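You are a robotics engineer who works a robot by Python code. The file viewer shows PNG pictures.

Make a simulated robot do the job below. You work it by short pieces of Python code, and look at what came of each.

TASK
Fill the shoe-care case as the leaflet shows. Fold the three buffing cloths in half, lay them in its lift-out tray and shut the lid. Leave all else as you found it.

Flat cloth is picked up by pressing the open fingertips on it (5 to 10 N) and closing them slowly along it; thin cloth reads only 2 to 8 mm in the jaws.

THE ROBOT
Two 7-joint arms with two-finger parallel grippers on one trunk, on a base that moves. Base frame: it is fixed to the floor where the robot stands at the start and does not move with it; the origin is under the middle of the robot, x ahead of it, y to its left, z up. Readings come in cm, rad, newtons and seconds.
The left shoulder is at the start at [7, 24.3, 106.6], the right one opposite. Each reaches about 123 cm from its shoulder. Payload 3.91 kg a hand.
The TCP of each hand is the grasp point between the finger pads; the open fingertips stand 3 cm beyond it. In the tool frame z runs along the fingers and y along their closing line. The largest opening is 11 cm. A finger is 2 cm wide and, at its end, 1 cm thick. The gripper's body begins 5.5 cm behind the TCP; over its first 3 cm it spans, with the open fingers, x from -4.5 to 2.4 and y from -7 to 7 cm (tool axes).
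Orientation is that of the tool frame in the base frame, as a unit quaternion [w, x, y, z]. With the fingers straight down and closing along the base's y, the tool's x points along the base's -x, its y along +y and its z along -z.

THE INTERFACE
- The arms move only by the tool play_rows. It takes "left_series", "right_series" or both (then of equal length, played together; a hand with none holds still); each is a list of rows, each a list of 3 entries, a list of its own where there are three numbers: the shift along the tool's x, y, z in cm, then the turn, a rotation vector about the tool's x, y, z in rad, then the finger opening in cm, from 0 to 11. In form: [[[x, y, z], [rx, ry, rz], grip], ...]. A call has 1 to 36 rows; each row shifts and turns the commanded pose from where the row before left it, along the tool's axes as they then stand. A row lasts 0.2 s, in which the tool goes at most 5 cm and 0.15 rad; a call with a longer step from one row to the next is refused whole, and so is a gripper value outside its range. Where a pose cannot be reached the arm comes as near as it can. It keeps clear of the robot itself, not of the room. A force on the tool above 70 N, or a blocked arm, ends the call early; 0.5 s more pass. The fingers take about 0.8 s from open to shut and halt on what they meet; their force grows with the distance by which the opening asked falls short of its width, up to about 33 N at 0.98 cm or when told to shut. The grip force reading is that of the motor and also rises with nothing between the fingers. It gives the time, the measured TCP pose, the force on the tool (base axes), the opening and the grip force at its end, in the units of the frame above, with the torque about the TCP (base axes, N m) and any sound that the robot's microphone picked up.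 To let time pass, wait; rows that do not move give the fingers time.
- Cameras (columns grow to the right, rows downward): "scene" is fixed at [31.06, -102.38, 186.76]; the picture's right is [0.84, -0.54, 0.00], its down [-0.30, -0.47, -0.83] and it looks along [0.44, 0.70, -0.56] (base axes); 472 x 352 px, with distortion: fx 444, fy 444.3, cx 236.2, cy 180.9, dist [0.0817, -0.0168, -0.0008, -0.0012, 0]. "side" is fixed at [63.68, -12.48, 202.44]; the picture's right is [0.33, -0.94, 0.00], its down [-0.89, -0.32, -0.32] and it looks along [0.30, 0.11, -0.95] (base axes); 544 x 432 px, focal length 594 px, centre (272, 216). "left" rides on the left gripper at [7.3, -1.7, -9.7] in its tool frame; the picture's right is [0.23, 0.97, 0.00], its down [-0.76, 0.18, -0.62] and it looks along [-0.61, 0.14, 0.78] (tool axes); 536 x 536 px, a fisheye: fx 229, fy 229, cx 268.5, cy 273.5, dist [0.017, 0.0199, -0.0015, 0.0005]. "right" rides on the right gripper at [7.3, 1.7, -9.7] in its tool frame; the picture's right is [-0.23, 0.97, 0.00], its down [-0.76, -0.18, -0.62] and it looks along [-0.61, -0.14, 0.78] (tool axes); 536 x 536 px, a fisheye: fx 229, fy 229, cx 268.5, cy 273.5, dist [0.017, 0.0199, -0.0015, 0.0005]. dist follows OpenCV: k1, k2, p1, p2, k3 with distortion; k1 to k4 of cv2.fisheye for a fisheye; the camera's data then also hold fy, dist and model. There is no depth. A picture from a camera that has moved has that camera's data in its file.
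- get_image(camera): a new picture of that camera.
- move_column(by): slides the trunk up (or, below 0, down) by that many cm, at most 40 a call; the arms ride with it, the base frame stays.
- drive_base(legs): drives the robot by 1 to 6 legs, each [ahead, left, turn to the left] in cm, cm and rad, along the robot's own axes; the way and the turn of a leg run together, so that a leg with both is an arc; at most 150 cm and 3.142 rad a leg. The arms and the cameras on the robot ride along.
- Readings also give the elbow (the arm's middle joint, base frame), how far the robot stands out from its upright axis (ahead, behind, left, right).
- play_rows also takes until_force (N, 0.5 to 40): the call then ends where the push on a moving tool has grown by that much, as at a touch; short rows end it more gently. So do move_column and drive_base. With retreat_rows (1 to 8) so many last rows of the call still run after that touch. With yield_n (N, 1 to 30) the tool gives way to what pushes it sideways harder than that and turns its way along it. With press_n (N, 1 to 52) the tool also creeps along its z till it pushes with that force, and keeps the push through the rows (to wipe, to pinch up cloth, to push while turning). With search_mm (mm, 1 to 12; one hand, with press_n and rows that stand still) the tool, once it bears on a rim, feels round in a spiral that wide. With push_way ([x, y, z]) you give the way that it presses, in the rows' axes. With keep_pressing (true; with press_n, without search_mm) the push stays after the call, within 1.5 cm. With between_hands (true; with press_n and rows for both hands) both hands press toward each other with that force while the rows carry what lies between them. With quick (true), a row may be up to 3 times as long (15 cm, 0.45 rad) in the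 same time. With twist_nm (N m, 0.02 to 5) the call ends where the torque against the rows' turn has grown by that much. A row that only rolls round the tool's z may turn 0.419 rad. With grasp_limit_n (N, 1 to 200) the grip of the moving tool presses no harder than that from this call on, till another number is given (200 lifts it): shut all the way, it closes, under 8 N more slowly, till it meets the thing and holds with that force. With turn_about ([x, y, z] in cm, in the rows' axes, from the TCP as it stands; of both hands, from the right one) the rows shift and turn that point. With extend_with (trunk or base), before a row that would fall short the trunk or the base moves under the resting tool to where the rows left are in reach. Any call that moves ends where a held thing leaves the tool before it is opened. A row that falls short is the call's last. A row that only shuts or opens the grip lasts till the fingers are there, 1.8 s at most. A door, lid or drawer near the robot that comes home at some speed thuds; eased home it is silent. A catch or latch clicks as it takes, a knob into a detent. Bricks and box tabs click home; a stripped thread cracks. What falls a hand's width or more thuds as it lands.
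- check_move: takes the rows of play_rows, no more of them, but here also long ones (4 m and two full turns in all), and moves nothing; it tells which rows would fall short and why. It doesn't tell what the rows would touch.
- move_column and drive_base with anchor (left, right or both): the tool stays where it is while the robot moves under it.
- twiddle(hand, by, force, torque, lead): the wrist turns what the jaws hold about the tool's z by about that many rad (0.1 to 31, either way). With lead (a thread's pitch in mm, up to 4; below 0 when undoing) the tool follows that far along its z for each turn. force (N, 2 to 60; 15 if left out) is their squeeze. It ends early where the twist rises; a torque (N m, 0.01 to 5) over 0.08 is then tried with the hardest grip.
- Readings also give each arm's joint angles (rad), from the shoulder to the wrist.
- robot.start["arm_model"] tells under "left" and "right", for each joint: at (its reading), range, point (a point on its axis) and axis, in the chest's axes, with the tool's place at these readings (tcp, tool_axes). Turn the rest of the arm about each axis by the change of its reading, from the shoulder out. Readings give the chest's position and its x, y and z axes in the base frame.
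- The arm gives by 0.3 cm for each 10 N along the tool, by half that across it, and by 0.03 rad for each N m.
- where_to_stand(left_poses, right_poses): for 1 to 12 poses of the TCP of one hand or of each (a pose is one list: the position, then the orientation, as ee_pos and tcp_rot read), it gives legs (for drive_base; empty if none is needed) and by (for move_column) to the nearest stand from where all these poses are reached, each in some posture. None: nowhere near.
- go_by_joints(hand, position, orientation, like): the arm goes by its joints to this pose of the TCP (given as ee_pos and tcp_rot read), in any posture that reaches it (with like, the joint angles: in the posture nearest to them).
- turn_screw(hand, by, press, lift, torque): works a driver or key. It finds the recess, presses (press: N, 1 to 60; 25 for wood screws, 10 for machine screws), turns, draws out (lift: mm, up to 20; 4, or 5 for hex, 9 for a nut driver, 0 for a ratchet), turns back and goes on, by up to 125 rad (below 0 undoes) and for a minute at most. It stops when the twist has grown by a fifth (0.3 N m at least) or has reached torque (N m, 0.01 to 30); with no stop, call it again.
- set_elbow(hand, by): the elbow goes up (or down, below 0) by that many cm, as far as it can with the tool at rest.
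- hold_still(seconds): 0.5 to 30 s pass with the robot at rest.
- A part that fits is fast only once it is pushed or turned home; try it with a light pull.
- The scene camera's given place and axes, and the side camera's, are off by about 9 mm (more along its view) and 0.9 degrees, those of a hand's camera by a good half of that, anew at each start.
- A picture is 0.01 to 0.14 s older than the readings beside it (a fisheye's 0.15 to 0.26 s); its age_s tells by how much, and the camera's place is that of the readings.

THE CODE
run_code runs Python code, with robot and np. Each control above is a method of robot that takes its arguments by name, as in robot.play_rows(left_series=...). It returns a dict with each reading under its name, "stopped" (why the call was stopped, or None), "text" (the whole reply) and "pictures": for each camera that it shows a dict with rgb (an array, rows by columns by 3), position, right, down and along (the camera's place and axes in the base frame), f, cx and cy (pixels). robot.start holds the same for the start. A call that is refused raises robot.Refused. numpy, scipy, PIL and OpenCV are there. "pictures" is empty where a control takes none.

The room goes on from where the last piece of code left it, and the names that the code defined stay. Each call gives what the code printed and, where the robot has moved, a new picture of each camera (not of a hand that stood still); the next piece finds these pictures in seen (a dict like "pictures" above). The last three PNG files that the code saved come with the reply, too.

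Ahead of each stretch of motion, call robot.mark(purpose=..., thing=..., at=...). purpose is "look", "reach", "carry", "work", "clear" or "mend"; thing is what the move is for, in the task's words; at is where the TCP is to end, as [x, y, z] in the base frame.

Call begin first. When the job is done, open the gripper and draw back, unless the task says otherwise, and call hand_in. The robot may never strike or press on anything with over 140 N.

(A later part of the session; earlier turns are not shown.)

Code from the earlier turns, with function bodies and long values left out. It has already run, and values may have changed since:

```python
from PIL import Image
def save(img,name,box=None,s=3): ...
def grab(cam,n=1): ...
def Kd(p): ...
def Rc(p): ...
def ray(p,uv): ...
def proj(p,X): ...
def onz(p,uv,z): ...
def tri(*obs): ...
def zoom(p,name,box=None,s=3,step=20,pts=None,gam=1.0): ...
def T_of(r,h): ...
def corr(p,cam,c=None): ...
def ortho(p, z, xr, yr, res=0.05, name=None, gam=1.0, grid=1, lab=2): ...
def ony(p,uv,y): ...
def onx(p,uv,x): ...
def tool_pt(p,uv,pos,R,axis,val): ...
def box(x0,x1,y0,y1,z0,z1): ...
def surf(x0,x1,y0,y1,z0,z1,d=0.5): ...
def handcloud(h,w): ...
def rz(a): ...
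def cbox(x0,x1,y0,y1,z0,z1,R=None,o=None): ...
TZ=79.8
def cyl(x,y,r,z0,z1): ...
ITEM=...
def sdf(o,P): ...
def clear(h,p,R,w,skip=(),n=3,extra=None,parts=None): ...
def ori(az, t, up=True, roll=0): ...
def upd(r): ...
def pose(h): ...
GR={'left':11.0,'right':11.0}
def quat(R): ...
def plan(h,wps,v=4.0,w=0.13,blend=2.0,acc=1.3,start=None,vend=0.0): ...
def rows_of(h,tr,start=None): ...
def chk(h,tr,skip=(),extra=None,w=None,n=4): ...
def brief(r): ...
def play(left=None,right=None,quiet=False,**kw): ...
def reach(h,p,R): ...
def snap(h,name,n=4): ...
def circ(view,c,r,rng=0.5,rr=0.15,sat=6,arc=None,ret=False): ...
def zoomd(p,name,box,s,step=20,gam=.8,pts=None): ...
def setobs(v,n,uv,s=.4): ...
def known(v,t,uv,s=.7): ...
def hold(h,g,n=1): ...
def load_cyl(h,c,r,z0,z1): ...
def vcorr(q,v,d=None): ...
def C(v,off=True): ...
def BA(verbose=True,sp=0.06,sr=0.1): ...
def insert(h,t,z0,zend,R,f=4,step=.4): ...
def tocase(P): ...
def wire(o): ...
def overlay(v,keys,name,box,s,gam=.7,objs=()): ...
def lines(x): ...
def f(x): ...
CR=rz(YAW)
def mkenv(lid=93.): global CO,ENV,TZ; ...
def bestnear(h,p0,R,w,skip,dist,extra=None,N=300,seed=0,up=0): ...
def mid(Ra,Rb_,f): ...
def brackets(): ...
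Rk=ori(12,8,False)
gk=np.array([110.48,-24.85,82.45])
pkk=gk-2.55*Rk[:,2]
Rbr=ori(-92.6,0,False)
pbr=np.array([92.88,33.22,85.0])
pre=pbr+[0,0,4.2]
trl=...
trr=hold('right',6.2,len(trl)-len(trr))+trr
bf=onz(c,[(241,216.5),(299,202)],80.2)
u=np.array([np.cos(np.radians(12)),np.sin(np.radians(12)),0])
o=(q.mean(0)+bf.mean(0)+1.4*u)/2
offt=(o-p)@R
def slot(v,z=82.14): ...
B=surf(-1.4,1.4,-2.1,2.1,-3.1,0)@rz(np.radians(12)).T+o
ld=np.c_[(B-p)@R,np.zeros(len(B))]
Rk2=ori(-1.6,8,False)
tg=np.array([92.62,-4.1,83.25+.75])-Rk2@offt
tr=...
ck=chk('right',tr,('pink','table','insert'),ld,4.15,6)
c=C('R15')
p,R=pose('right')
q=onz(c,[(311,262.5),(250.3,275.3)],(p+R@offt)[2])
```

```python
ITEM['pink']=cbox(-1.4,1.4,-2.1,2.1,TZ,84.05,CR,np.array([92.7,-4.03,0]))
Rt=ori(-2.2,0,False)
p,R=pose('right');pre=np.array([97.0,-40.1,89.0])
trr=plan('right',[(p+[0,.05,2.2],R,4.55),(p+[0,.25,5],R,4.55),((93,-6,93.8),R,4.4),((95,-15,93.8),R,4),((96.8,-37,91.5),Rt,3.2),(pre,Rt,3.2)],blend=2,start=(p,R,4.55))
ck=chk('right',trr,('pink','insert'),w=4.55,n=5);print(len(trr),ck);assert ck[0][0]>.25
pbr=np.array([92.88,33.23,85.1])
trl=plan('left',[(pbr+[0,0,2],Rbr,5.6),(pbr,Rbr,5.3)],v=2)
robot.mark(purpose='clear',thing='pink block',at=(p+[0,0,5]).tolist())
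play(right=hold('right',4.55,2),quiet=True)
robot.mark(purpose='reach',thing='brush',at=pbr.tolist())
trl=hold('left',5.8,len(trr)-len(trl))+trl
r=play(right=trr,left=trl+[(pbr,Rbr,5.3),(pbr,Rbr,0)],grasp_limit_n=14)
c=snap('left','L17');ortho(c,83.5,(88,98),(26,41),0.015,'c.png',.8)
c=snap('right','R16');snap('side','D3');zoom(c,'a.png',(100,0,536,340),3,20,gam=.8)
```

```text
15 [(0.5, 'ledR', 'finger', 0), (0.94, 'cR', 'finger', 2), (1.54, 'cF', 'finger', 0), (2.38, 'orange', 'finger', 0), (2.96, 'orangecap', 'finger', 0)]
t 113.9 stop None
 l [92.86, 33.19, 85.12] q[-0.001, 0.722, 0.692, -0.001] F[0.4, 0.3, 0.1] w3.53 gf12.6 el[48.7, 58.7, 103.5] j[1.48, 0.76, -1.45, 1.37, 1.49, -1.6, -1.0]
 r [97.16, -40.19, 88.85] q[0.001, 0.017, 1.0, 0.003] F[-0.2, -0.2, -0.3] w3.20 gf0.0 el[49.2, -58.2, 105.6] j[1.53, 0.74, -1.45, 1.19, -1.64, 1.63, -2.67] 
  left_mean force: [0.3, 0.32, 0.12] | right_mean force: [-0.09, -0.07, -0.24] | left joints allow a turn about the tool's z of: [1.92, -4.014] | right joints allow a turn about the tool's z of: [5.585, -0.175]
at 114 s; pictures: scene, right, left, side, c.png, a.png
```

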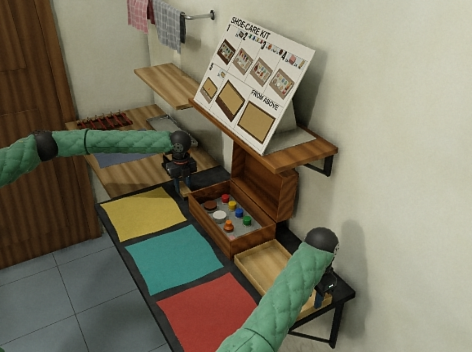

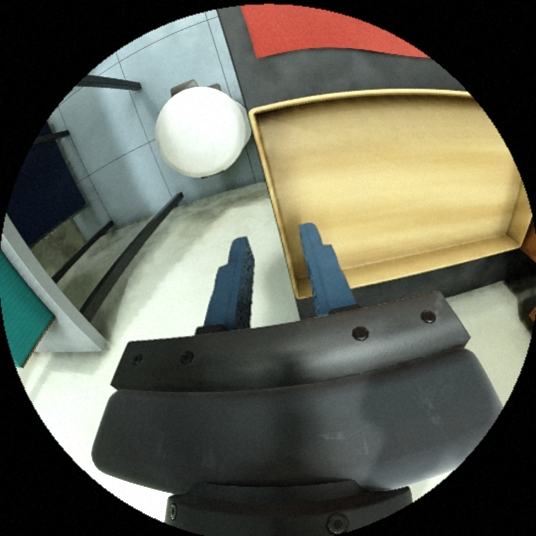

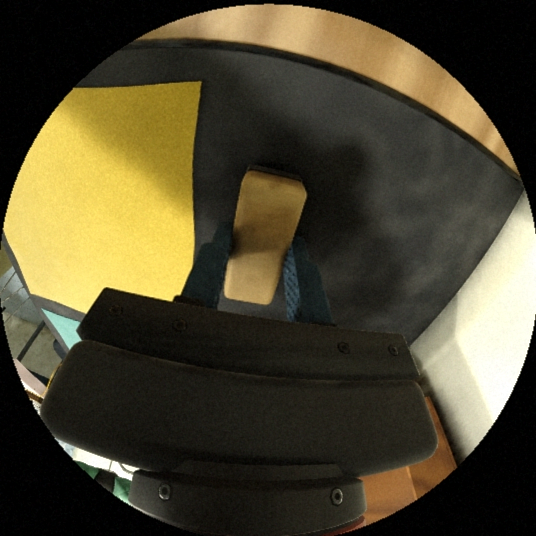

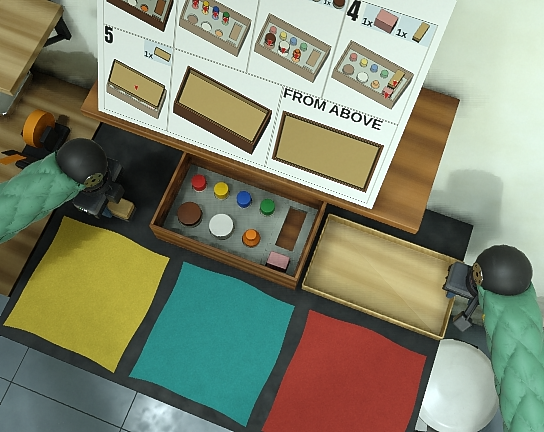

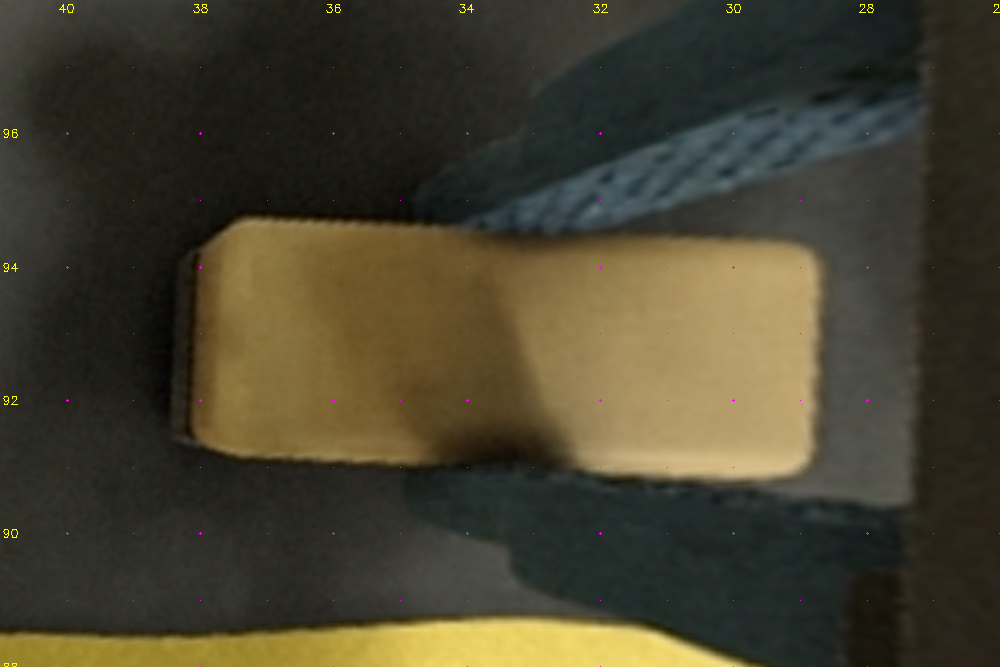

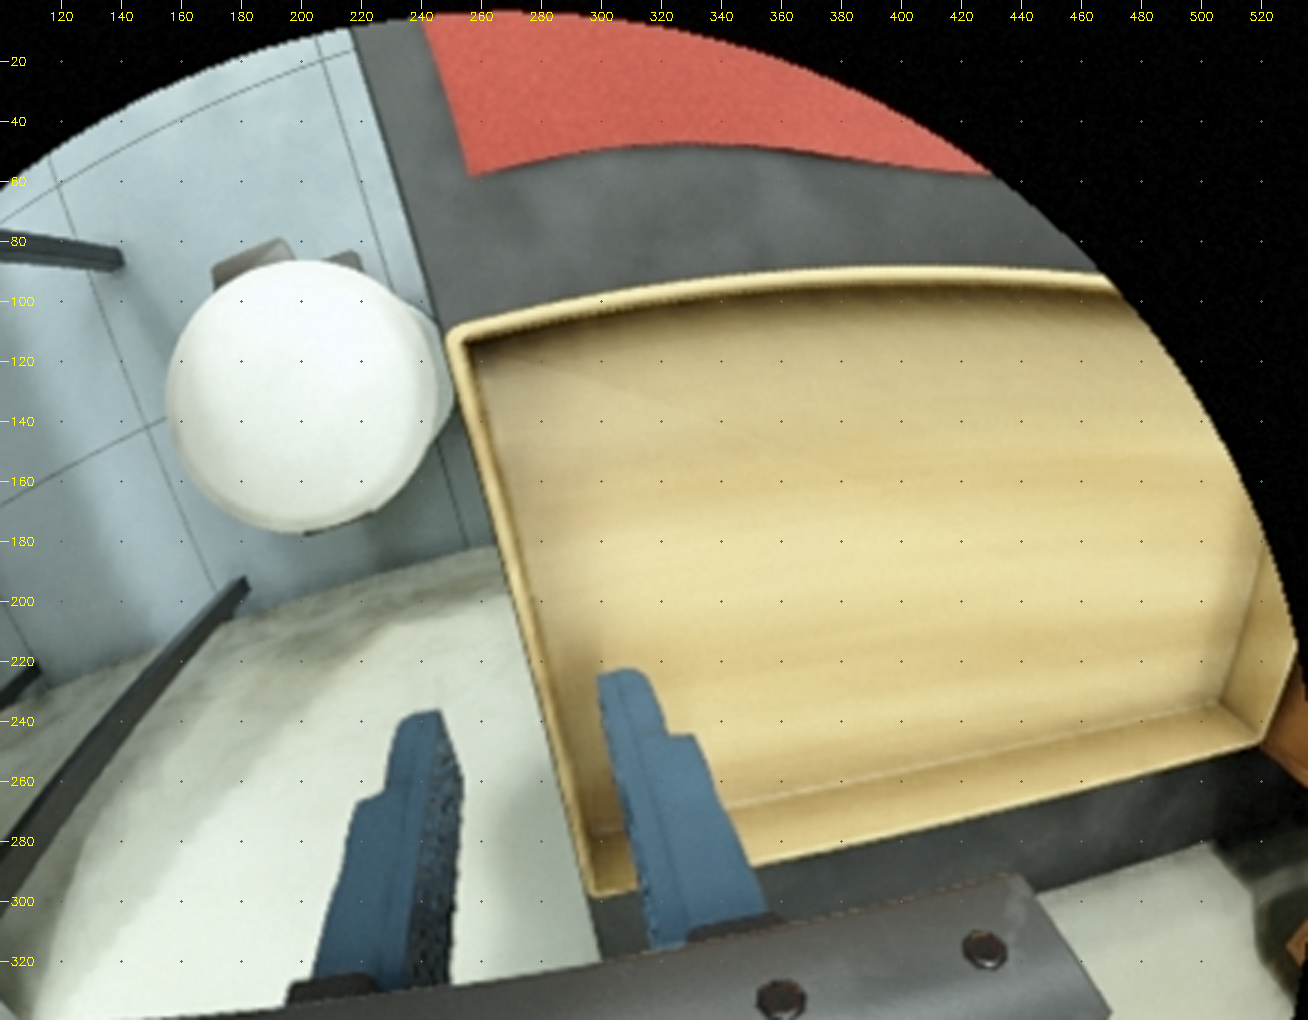

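```python
p,R=pose('left');o=np.array([92.85,33.21,83.5]);offt=(o-p)@R;print(offt)
B=surf(-1.8,1.8,-4.5,4.5,-3.4,0)@rz(-.046).T+o;ld=np.c_[(B-p)@R,np.zeros(len(B))]
Rb2=ori(-1.7,0,False);tg=np.array([100.6,-4.22,83.5+.77])-Rb2@offt;print(tg,clear('left',tg,Rb2,4.2,('brush','insert'),4))
tr=plan('left',[(p+[0,0,5],R),((93.3,31,94.8),mid(R,Rb2,.08)),((95,20,95.3),mid(R,Rb2,.45)),((99,3,94.5),Rb2),(tg+[-.1,.5,7],Rb2),(tg+[0,.1,4.5],Rb2),(tg+[0,0,2.2],Rb2)],blend=2)
ck=chk('left',tr,('brush','table','insert'),ld,3.55,6);print(len(tr),ck);assert ck[0][0]>.5
robot.mark(purpose='carry',thing='brush',at=tg.tolist())
r=play(left=tr+tr[-1:]*2)
c=snap('left','L18');p,R=pose('left');print(p+R@offt)
Image.fromarray(np.hstack([ortho(c,82.14,(89,109),(-10,3),0.018,None,.7),ortho(c,(p+R@offt)[2],(89,109),(-10,3),0.018,None,.7)])).save('a.png')
```

```text
[ 0.02 -0.01  1.62]
[100.62  -4.21  85.89] [(0.56, 'ledR', 'finger'), (1.19, 'cR', 'finger'), (1.44, 'green', 'finger'), (2.79, 'table', 'finger')]
20 [(1.22, 'cL', 'load', 5), (1.36, 'cB', 'load', 18), (1.41, 'ledR', 'finger', 19), (1.54, 'cR', 'finger', 19), (1.61, 'cF', 'load', 8), (1.69, 'brLt', 'wrist', 6)]
t 119.2 stop None
 l [100.55, -4.17, 88.01] q[0.003, 0.018, 1.0, 0.001] F[0.0, 0.3, -0.3] w3.53 gf12.2 el[61.0, 28.5, 105.2] j[1.53, 0.14, -1.45, 0.93, 1.46, -1.63, 0.74]
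 r [97.21, -40.22, 88.83] q[0.001, 0.017, 1.0, 0.003] F[-0.2, 0.0, -0.4] w3.20 gf0.1 el[49.3, -58.2, 105.8] j[1.53, 0.74, -1.45, 1.19, -1.63, 1.63, -2.66] 
  left_mean force: [0.07, 0.22, -0.32] | right_mean force: [-0.21, -0.11, -0.38] | left joints allow a turn about the tool's z of: [3.665, -2.269]
[100.54  -4.17  86.39]
at 119 s; pictures: scene, left, side, a.png
```

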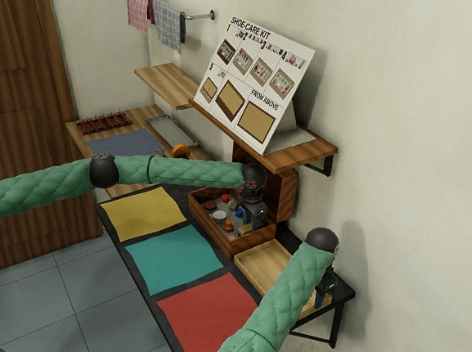

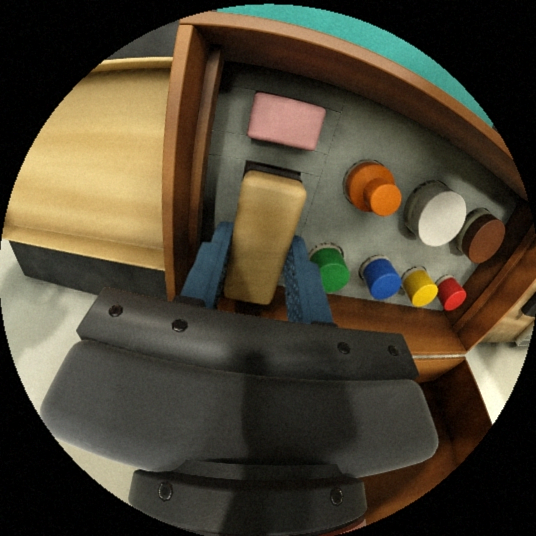

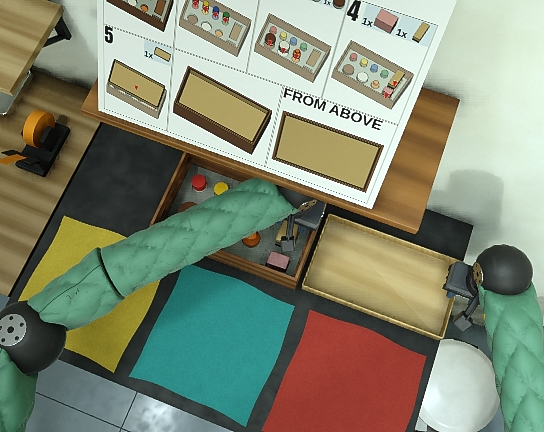

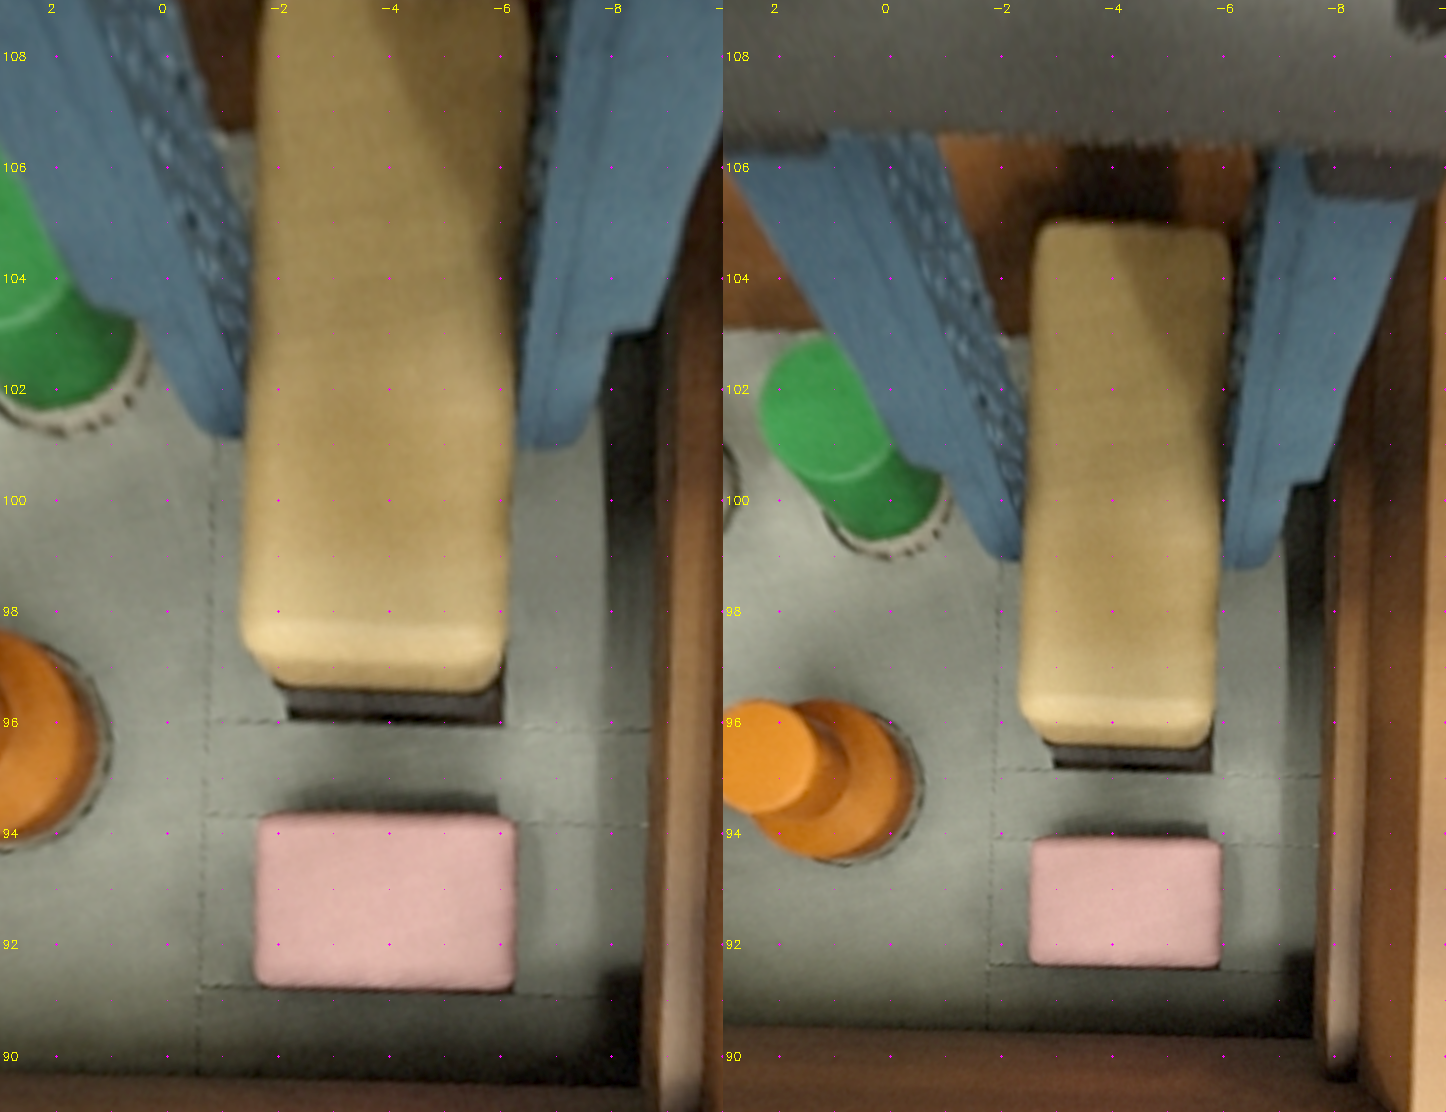

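```python
p,R=pose('left')
r=insert('left',p[:2]+[.07,-.02],p[2],85.88,Rb2)
ITEM['brush']=cbox(-4.5,4.5,-1.8,1.8,TZ,84.3,CR,np.array([100.6,-4.22,0]))
snap('left','L19');snap('right','R17')
def strip(v,z,xr,yr): return ortho(C(v),z,xr,yr,0.02,None,.7)
Image.fromarray(np.hstack([strip('R17',82.95,(87,108),(-42,-36)),strip('R13',82.95,(87,108),(-42,-36)),strip('R15',82.95,(87,108),(-42,-36)),strip('D2',82.95,(87,108),(-42,-36))])).save('a.png')
Image.fromarray(np.hstack([strip('R13',82.95,(87,108),(-14,-8)),strip('R9',82.95,(87,108),(-14,-8)),strip('R17',82.95,(87,108),(-14,-8)),strip('D3',82.95,(87,108),(-14,-8))])).save('b.png')
```

```text
t 121.6 stop stopped in row 8 (left hand): the force on the tool changed by as much as was asked; the commanded pose now lies on the row's line, as far along as the tool got
 l [100.55, -4.13, 85.88] q[-0.002, 0.014, 1.0, 0.0] F[0.2, 0.2, -0.7] w3.53 gf12.5 el[61.0, 28.4, 104.4] j[1.52, 0.14, -1.47, 0.92, 1.47, -1.6, 0.74]
 r [97.23, -40.23, 88.81] q[0.001, 0.017, 1.0, 0.003] F[-0.3, 0.0, -0.3] w3.20 gf0.0 el[49.3, -58.2, 105.7] j[1.53, 0.74, -1.45, 1.19, -1.63, 1.63, -2.66] 
  left joints allow a turn about the tool's z of: [3.665, -2.269] | stopped in row 8 (left hand): the force on the tool changed by as much as was asked; the commanded pose now lies on the row's line, as far along as the tool got
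at 122 s; pictures: scene, left, side, a.png, b.png
```

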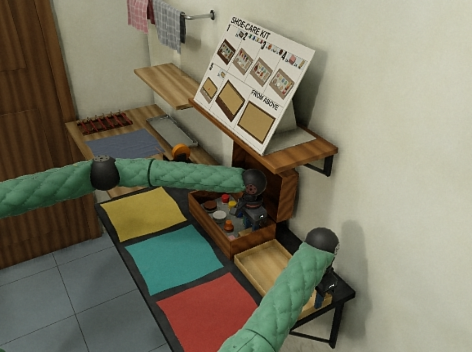

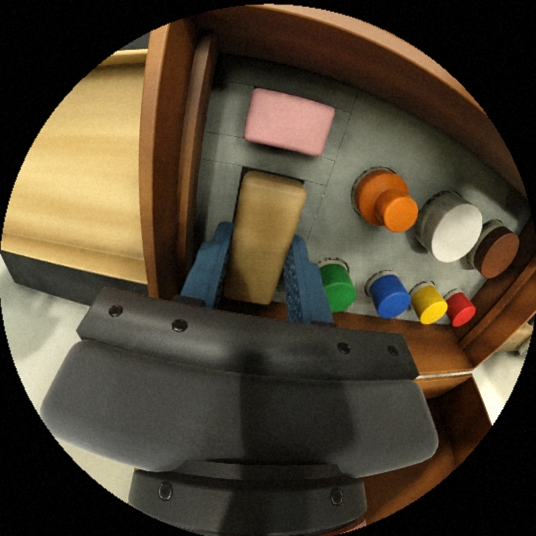

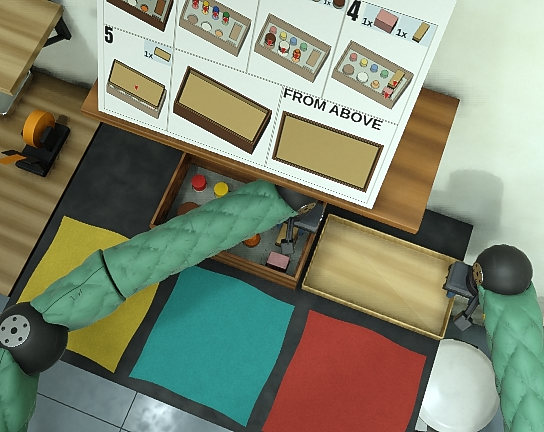

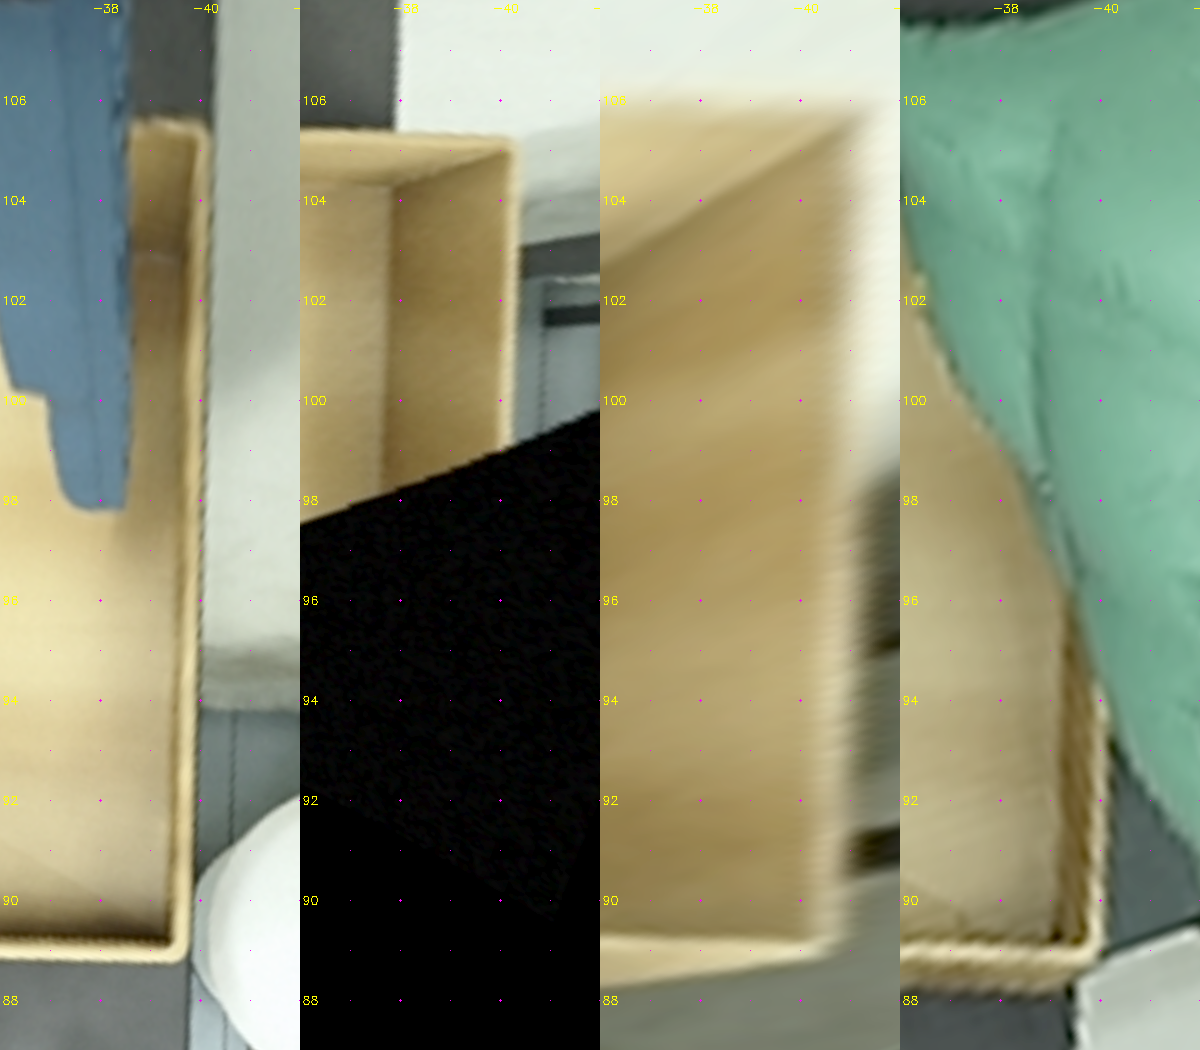

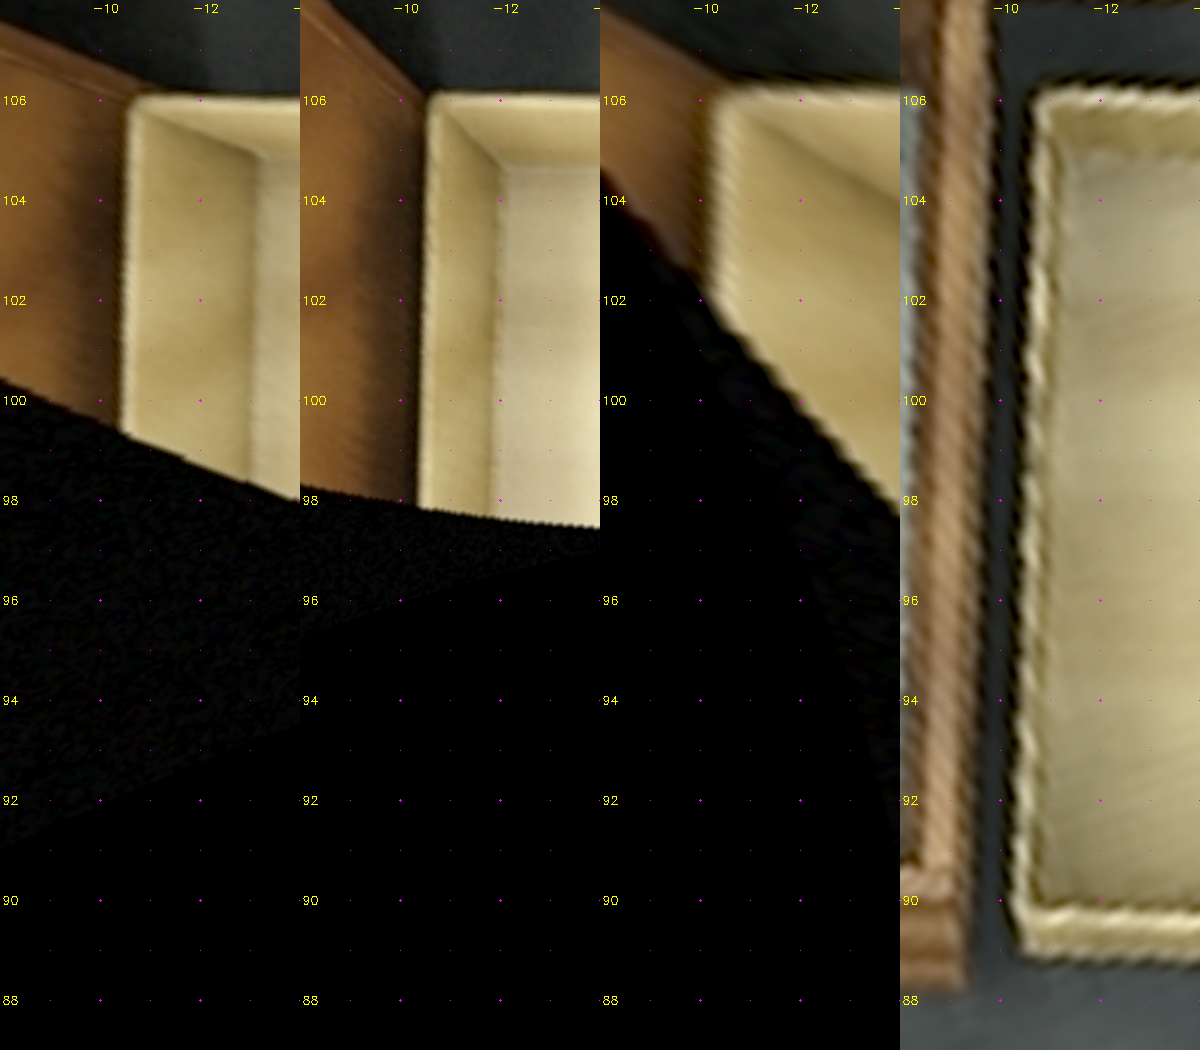

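```python
Rt=ori(-1.5,0,False);yv=CR[:,1]
pR=np.array([97.1,-39.85,85.25]);pL=np.array([97.87,-10.6,85.25])-2.0*yv
p,R=pose('left')
trl=plan('left',[(p+[0,.05,2.2],R,4.2),(p+[-.2,.2,5],R,4.2),((99.3,-6,93.6),R,3.2),(pL+[.1,.5,8],Rt,2),(pL+[0,0,4.5],Rt,1.8)],blend=1.5,start=(p,R,4.2))
ck=chk('left',trl,('brush','insert'),n=5);print(len(trl),ck);assert ck[0][0]>.3
trr=plan('right',[(pR+[0,0,1.8],Rt,2.4),(pR,Rt,2.0)],v=2)
robot.mark(purpose='clear',thing='brush',at=(p+[0,0,5]).tolist())
play(left=hold('left',4.2,2),quiet=True)
robot.mark(purpose='reach',thing='lift-out tray',at=pR.tolist())
trr=hold('right',3.0,len(trl)-len(trr))+trr
r=play(left=trl,right=trr+[(pR,Rt,2.0),(pR,Rt,0)],grasp_limit_n=22)
assert .05<r['right_width']<.7
robot.mark(purpose='carry',thing='lift-out tray',at=(pR-2*yv).tolist())
p,R=pose('right');tr=plan('right',[(p-2.0*yv,Rt,0)],v=.8,acc=.4)
r=play(right=tr+tr[-1:])
snap('left','L20');snap('right','R18')
Image.fromarray(np.hstack([strip('L20',83.15,(87,108),(-16,-7)),strip('R18',83.15,(87,108),(-44,-37))])).save('a.png')
```

```text
8 [(0.9, 'ledR', 'finger', 0), (0.93, 'cR', 'finger', 5), (1.73, 'green', 'finger', 0), (3.07, 'lidT', 'wrist', 0), (3.31, 'lidR', 'body', 0)]
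t 126.1 stop None
 l [97.77, -12.65, 89.68] q[0.002, 0.013, 1.0, 0.001] F[0.2, 0.1, 0.1] w1.91 gf0.1 el[61.2, 23.1, 106.1] j[1.55, 0.05, -1.44, 0.92, 1.47, -1.65, 0.84]
 r [97.11, -39.81, 85.23] q[0.001, 0.013, 1.0, 0.001] F[0.3, -0.9, 0.0] w0.26 gf20.1 el[49.3, -58.0, 104.2] j[1.5, 0.74, -1.46, 1.2, -1.65, 1.59, -2.66] 
  left_mean force: [0.21, 0.14, 0.15] | right_mean force: [-0.23, -0.37, -0.05] | left joints allow a turn about the tool's z of: [3.665, -2.094] | right joints allow a turn about the tool's z of: [5.585, -0.175]
t 127.3 stop None
 l [97.78, -12.64, 89.69] q[0.002, 0.013, 1.0, 0.001] F[0.2, 0.2, 0.2] w1.91 gf0.0 el[61.2, 23.1, 106.1] j[1.55, 0.05, -1.44, 0.92, 1.47, -1.65, 0.84]
 r [97.07, -41.76, 85.25] q[0.0, 0.013, 1.0, 0.002] F[-0.2, 0.6, -0.4] w0.26 gf20.5 el[48.8, -58.7, 104.2] j[1.5, 0.76, -1.46, 1.19, -1.65, 1.6, -2.69] 
  right joints allow a turn about the tool's z of: [5.76, -0.175]
at 127 s; pictures: scene, right, left, side, a.png
```

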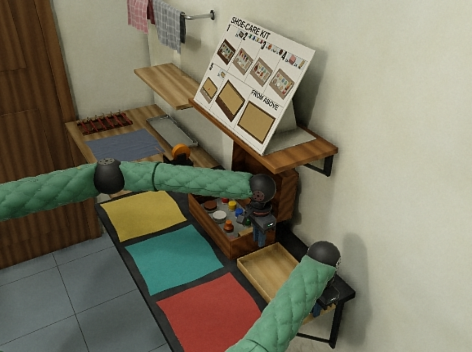

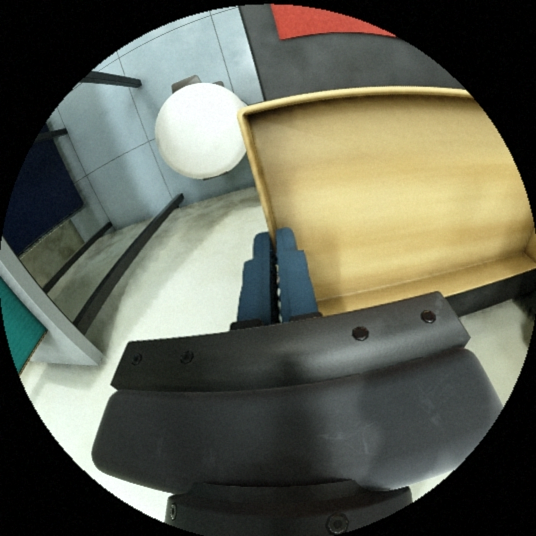

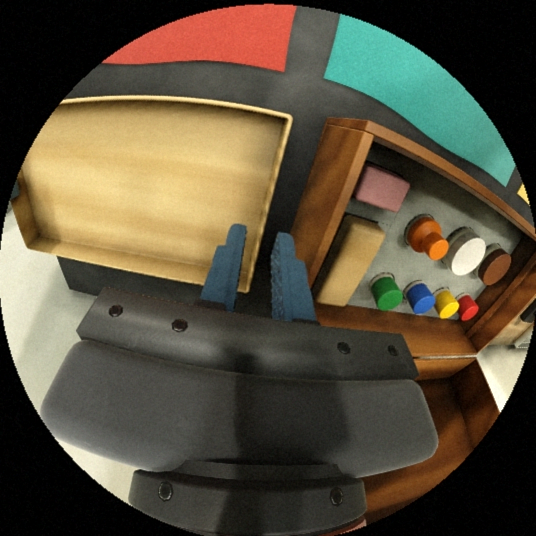

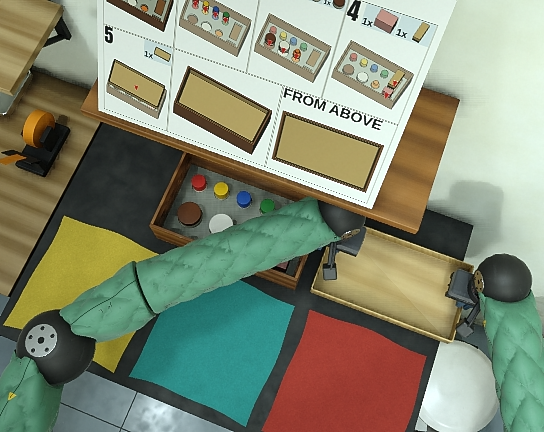

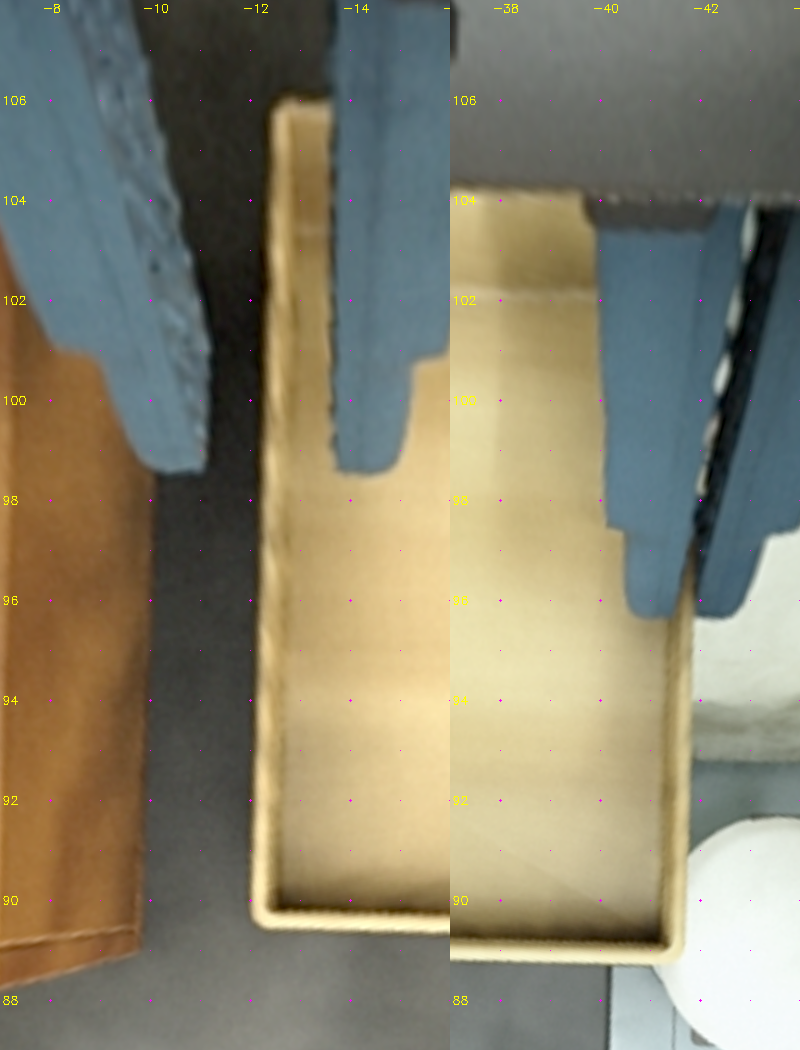

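```python
pL=np.array([97.75,-12.42,85.25])
robot.mark(purpose='reach',thing='lift-out tray',at=pL.tolist())
trl=plan('left',[(pL+[0,0,1.8],Rt,1.8),(pL,Rt,1.8)],v=2);print(chk('left',trl,('tray',),w=1.8))
r=play(left=trl+[(pL,Rt,1.8),(pL,Rt,0)],grasp_limit_n=22)
assert .05<r['left_width']<.7
pl0,Rl0=pose('left');pr0,Rr0=pose('right')
tc=np.array([97.40,-27.06,83.15]);dyaw=-0.003
def both(disp,v=3.5,acc=.8,blend=2.5,yaw=0):
    pl_,Rl_=pose('left');pr_,Rr2=pose('right');m=(pl_+pr_)/2
    T=plan('left',[(m+np.array(d),rz(yaw*(i+1)/len(disp))) for i,d in enumerate(disp)],v=v,acc=acc,blend=blend,start=(m,np.eye(3),0))
    return [(q+Q@(pl_-m),Q@Rl_,GR['left']) for q,Q,g in T],[(q+Q@(pr_-m),Q@Rr2,GR['right']) for q,Q,g in T]
trl,trr=both([(0,0,7.5),(-.3,1.2,9.9),(-.3,6,10),(0,28,10),(.91,33.3,9.3)],yaw=dyaw)
B=surf(-8.3,8.3,-14.8,14.8,-3.05,0,1.)@rz(-.024).T+tc;ld=np.c_[(B-pl0)@Rl0,np.zeros(len(B))]
ck=chk('left',trl,('tray','table'),ld,.3,5);ck2=chk('right',trr,('tray','table'),None,.3,3);print(len(trl),ck,ck2);assert min(ck[0][0],ck2[0][0])>.35
print(robot.check_move(left_series=rows_of('left',trl),right_series=rows_of('right',trr))['text'])
robot.mark(purpose='carry',thing='lift-out tray',at=(pl0+[.91,33.3,6.6]).tolist())
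r=play(left=trl+trl[-1:]*2,right=trr+trr[-1:]*2)
snap('left','L21');snap('right','R19');snap('side','D4')
```

```text
[(0.67, 'cR', 'finger', 2), (0.67, 'ledR', 'finger', 2), (1.17, 'insert', 'finger', 3), (2.15, 'table', 'finger', 3)]
t 129.8 stop None
 l [97.77, -12.44, 85.24] q[-0.003, 0.013, 1.0, -0.001] F[0.0, -2.2, -0.1] w0.26 gf20.1 el[61.1, 23.3, 104.0] j[1.51, 0.05, -1.48, 0.91, 1.47, -1.6, 0.83]
 r [97.08, -41.71, 85.26] q[-0.001, 0.013, 1.0, 0.002] F[-0.2, 2.5, -0.3] w0.26 gf20.0 el[48.8, -58.6, 104.2] j[1.5, 0.76, -1.46, 1.18, -1.65, 1.6, -2.69] 
  left_mean force: [0.02, -0.47, 0.05] | right_mean force: [-0.28, 0.62, -0.39] | left joints allow a turn about the tool's z of: [3.665, -2.094]
17 [(0.62, 'cB', 'load', 16), (0.63, 'cF', 'load', 16), (0.63, 'cL', 'load', 16), (0.67, 'cR', 'load', 15), (1.04, 'lidB', 'load', 16)] [(1.44, 'brRt', 'wrist', 9), (1.47, 'brRs', 'wrist', 9), (2.34, 'shelf', 'wrist', 9)]
every row is in reach
t 134.5 stop None
 l [98.6, 20.82, 94.51] q[-0.001, 0.014, 1.0, -0.001] F[0.0, -1.6, -0.8] w0.26 gf21.0 el[55.7, 48.0, 107.7] j[1.56, 0.52, -1.4, 1.18, 1.49, -1.71, 0.63]
 r [97.84, -8.45, 94.45] q[-0.003, 0.014, 1.0, -0.001] F[0.0, 1.6, -0.8] w0.26 gf20.2 el[58.6, -40.7, 108.9] j[1.59, 0.38, -1.45, 1.16, -1.61, 1.69, -2.34] 
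  left_mean force: [-0.2, -0.64, -0.89] | right_mean force: [-0.08, 0.78, -0.96] | left joints allow a turn about the tool's z of: [3.491, -2.443] | right joints allow a turn about the tool's z of: [5.411, -0.524]
at 134 s; pictures: scene, right, left, side
```

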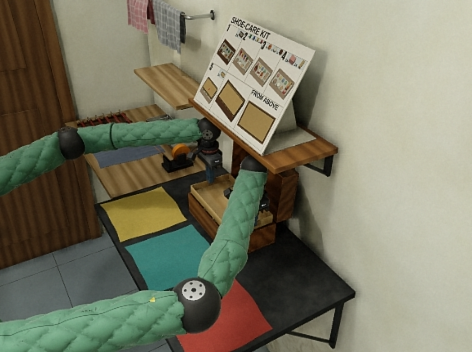

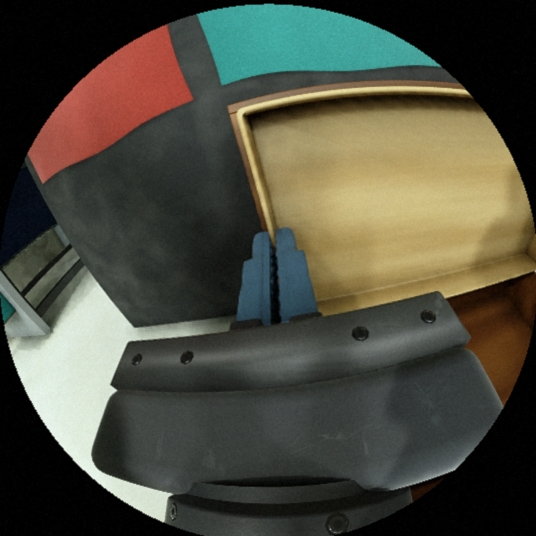

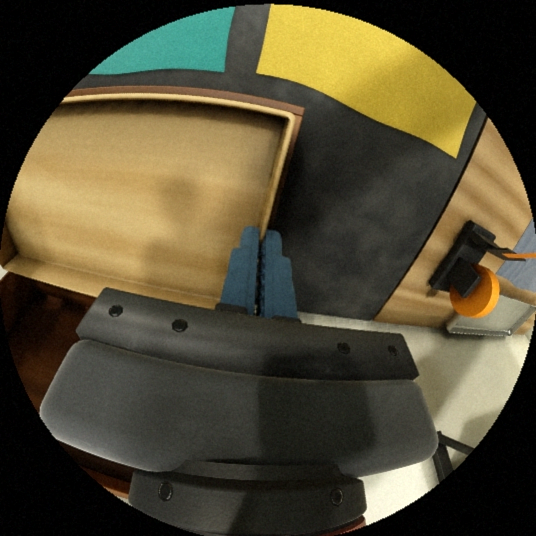

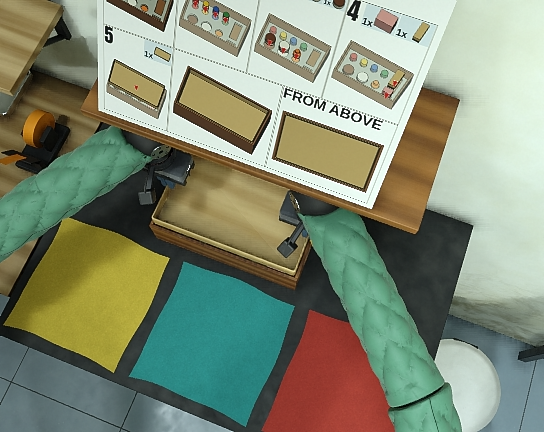

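```python
def o2(v,z,xr,yr): return ortho(C(v),z,xr,yr,0.0125,None,.7,1,1)
Image.fromarray(np.vstack([np.hstack([o2('L21',88.75,(88,94),(17,24)),o2('R19',88.75,(88,94),(-11,-4))]),np.hstack([o2('L21',92.4,(88,94),(17,24)),o2('R19',92.35,(88,94),(-11,-4))])])).save('a.png')
```

```text
at 134 s; pictures: a.png
```

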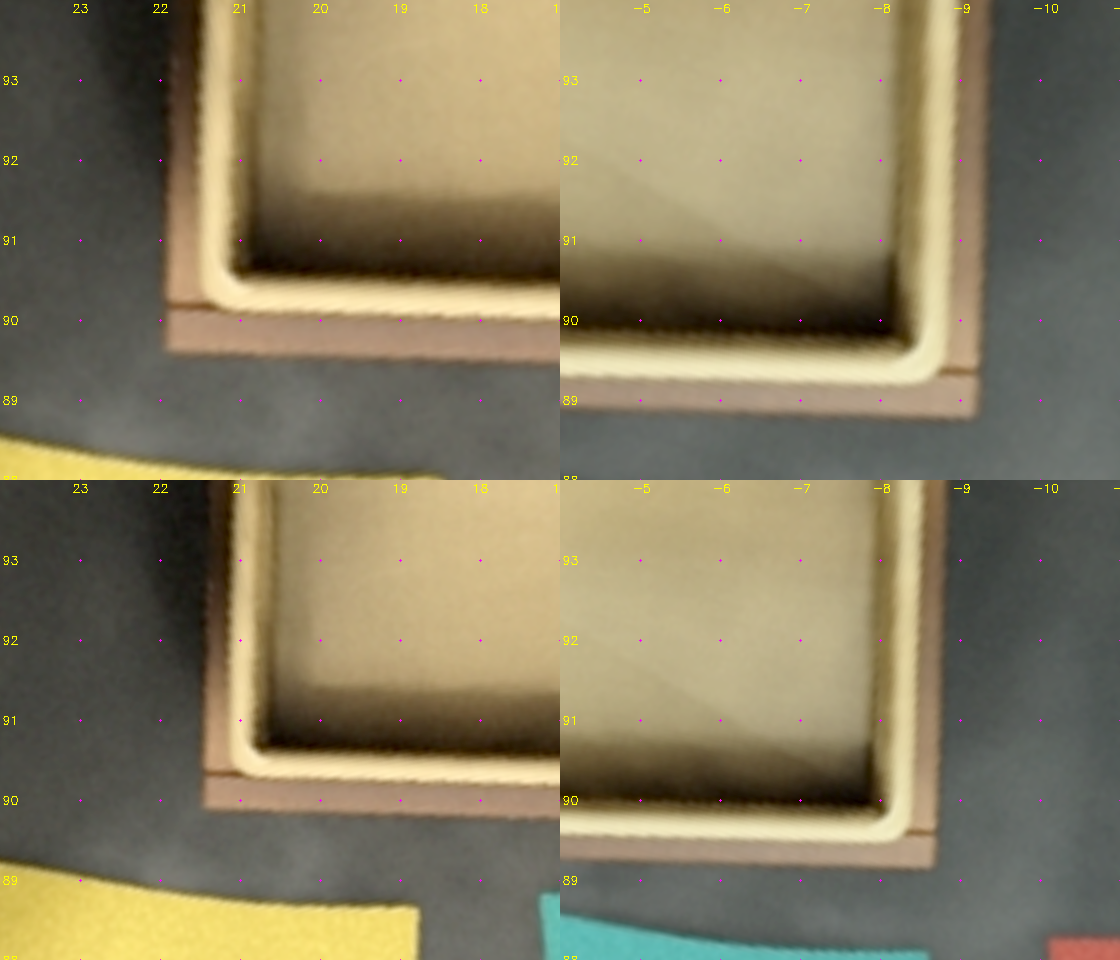

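```python
pl_,Rl_=pose('left');pr_,Rr2=pose('right')
zs=[94.2,93.85,93.5,93.1,92.7,92.35,92.05,91.85]
trl=[(np.r_[pl_[:2]+[.08,0],z],Rl_,0) for z in zs];trr=[(np.r_[pr_[:2]+[.09,0],z],Rr2,0) for z in zs]
r=play(left=trl,right=trr,until_force=5)
```

```text
t 136.4 stop None
 l [98.67, 20.81, 91.9] q[-0.001, 0.013, 1.0, -0.001] F[0.1, -2.4, -1.1] w0.26 gf20.3 el[55.7, 48.0, 106.3] j[1.53, 0.52, -1.4, 1.18, 1.48, -1.69, 0.63]
 r [97.97, -8.47, 91.83] q[-0.002, 0.013, 1.0, 0.0] F[-0.4, 2.6, -0.8] w0.26 gf19.9 el[58.6, -40.8, 107.6] j[1.56, 0.38, -1.46, 1.16, -1.62, 1.66, -2.34] 
  left joints allow a turn about the tool's z of: [3.491, -2.443] | right joints allow a turn about the tool's z of: [5.411, -0.524]
at 136 s; pictures: scene, right, left, side
```

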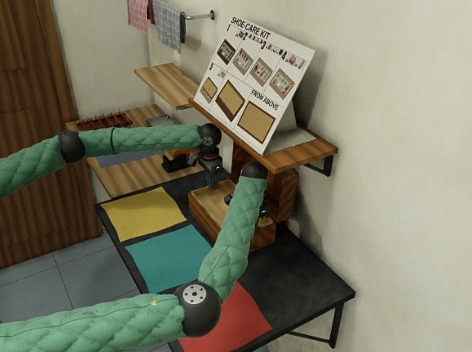

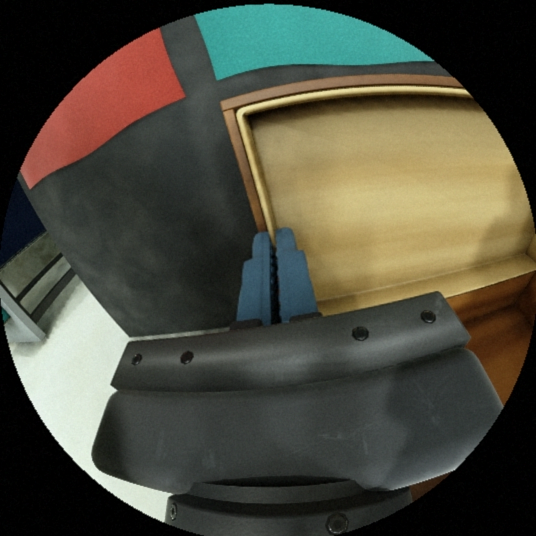

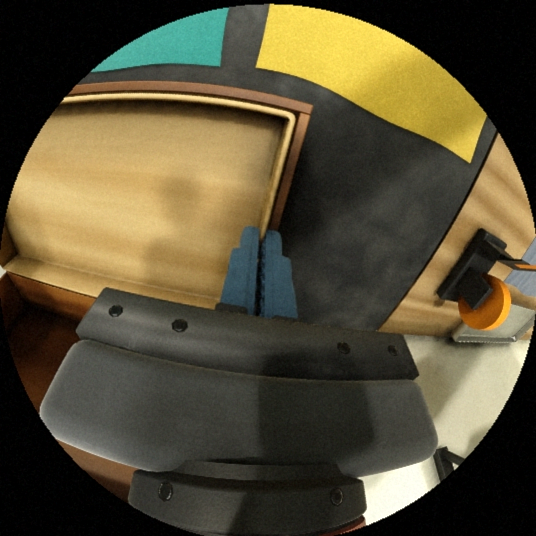

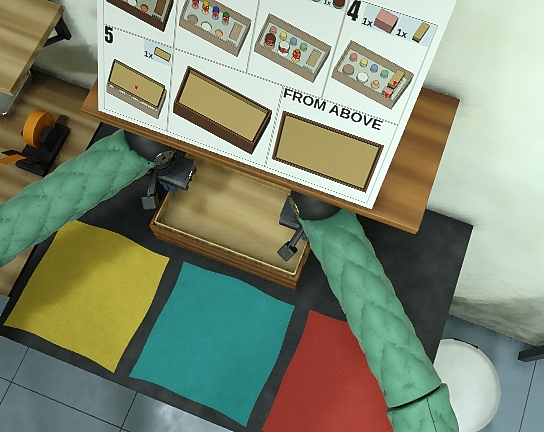

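```python
robot.mark(purpose='clear',thing='lift-out tray',at=(pose('left')[0]+[0,0,2]).tolist())
r=play(left=hold('left',1.6,3),right=hold('right',1.6,3))
snap('left','L22');snap('right','R20');snap('side','D5');snap('scene','S5')
Image.fromarray(np.vstack([np.hstack([o2('L22',z,(88,94),(17,24)),o2('R20',z,(88,94),(-11,-4))]) for z in (88.75,)])).save('a.png')
zoom(C('S5'),'b.png',(180,170,290,270),9,10,gam=.8)
ortho(C('D5'),80.15,(55,92),(-42,48),0.065,'c.png',.9,2,4)
```

```text
t 137.4 stop None
 l [98.66, 20.86, 91.91] q[-0.002, 0.013, 1.0, -0.002] F[0.0, 0.2, -0.1] w1.55 gf0.1 el[55.7, 48.0, 106.3] j[1.53, 0.52, -1.4, 1.18, 1.48, -1.69, 0.63]
 r [97.92, -8.52, 91.84] q[-0.003, 0.013, 1.0, -0.001] F[-0.2, 0.0, -0.2] w1.55 gf0.0 el[58.6, -40.9, 107.6] j[1.56, 0.38, -1.46, 1.16, -1.62, 1.66, -2.34] 
  left_mean force: [0.07, -0.41, -0.4] | right_mean force: [-0.16, 0.66, -0.26] | left joints allow a turn about the tool's z of: [3.491, -2.443] | right joints allow a turn about the tool's z of: [5.411, -0.524]
at 137 s; pictures: scene, right, left, side, a.png, b.png, c.png
```

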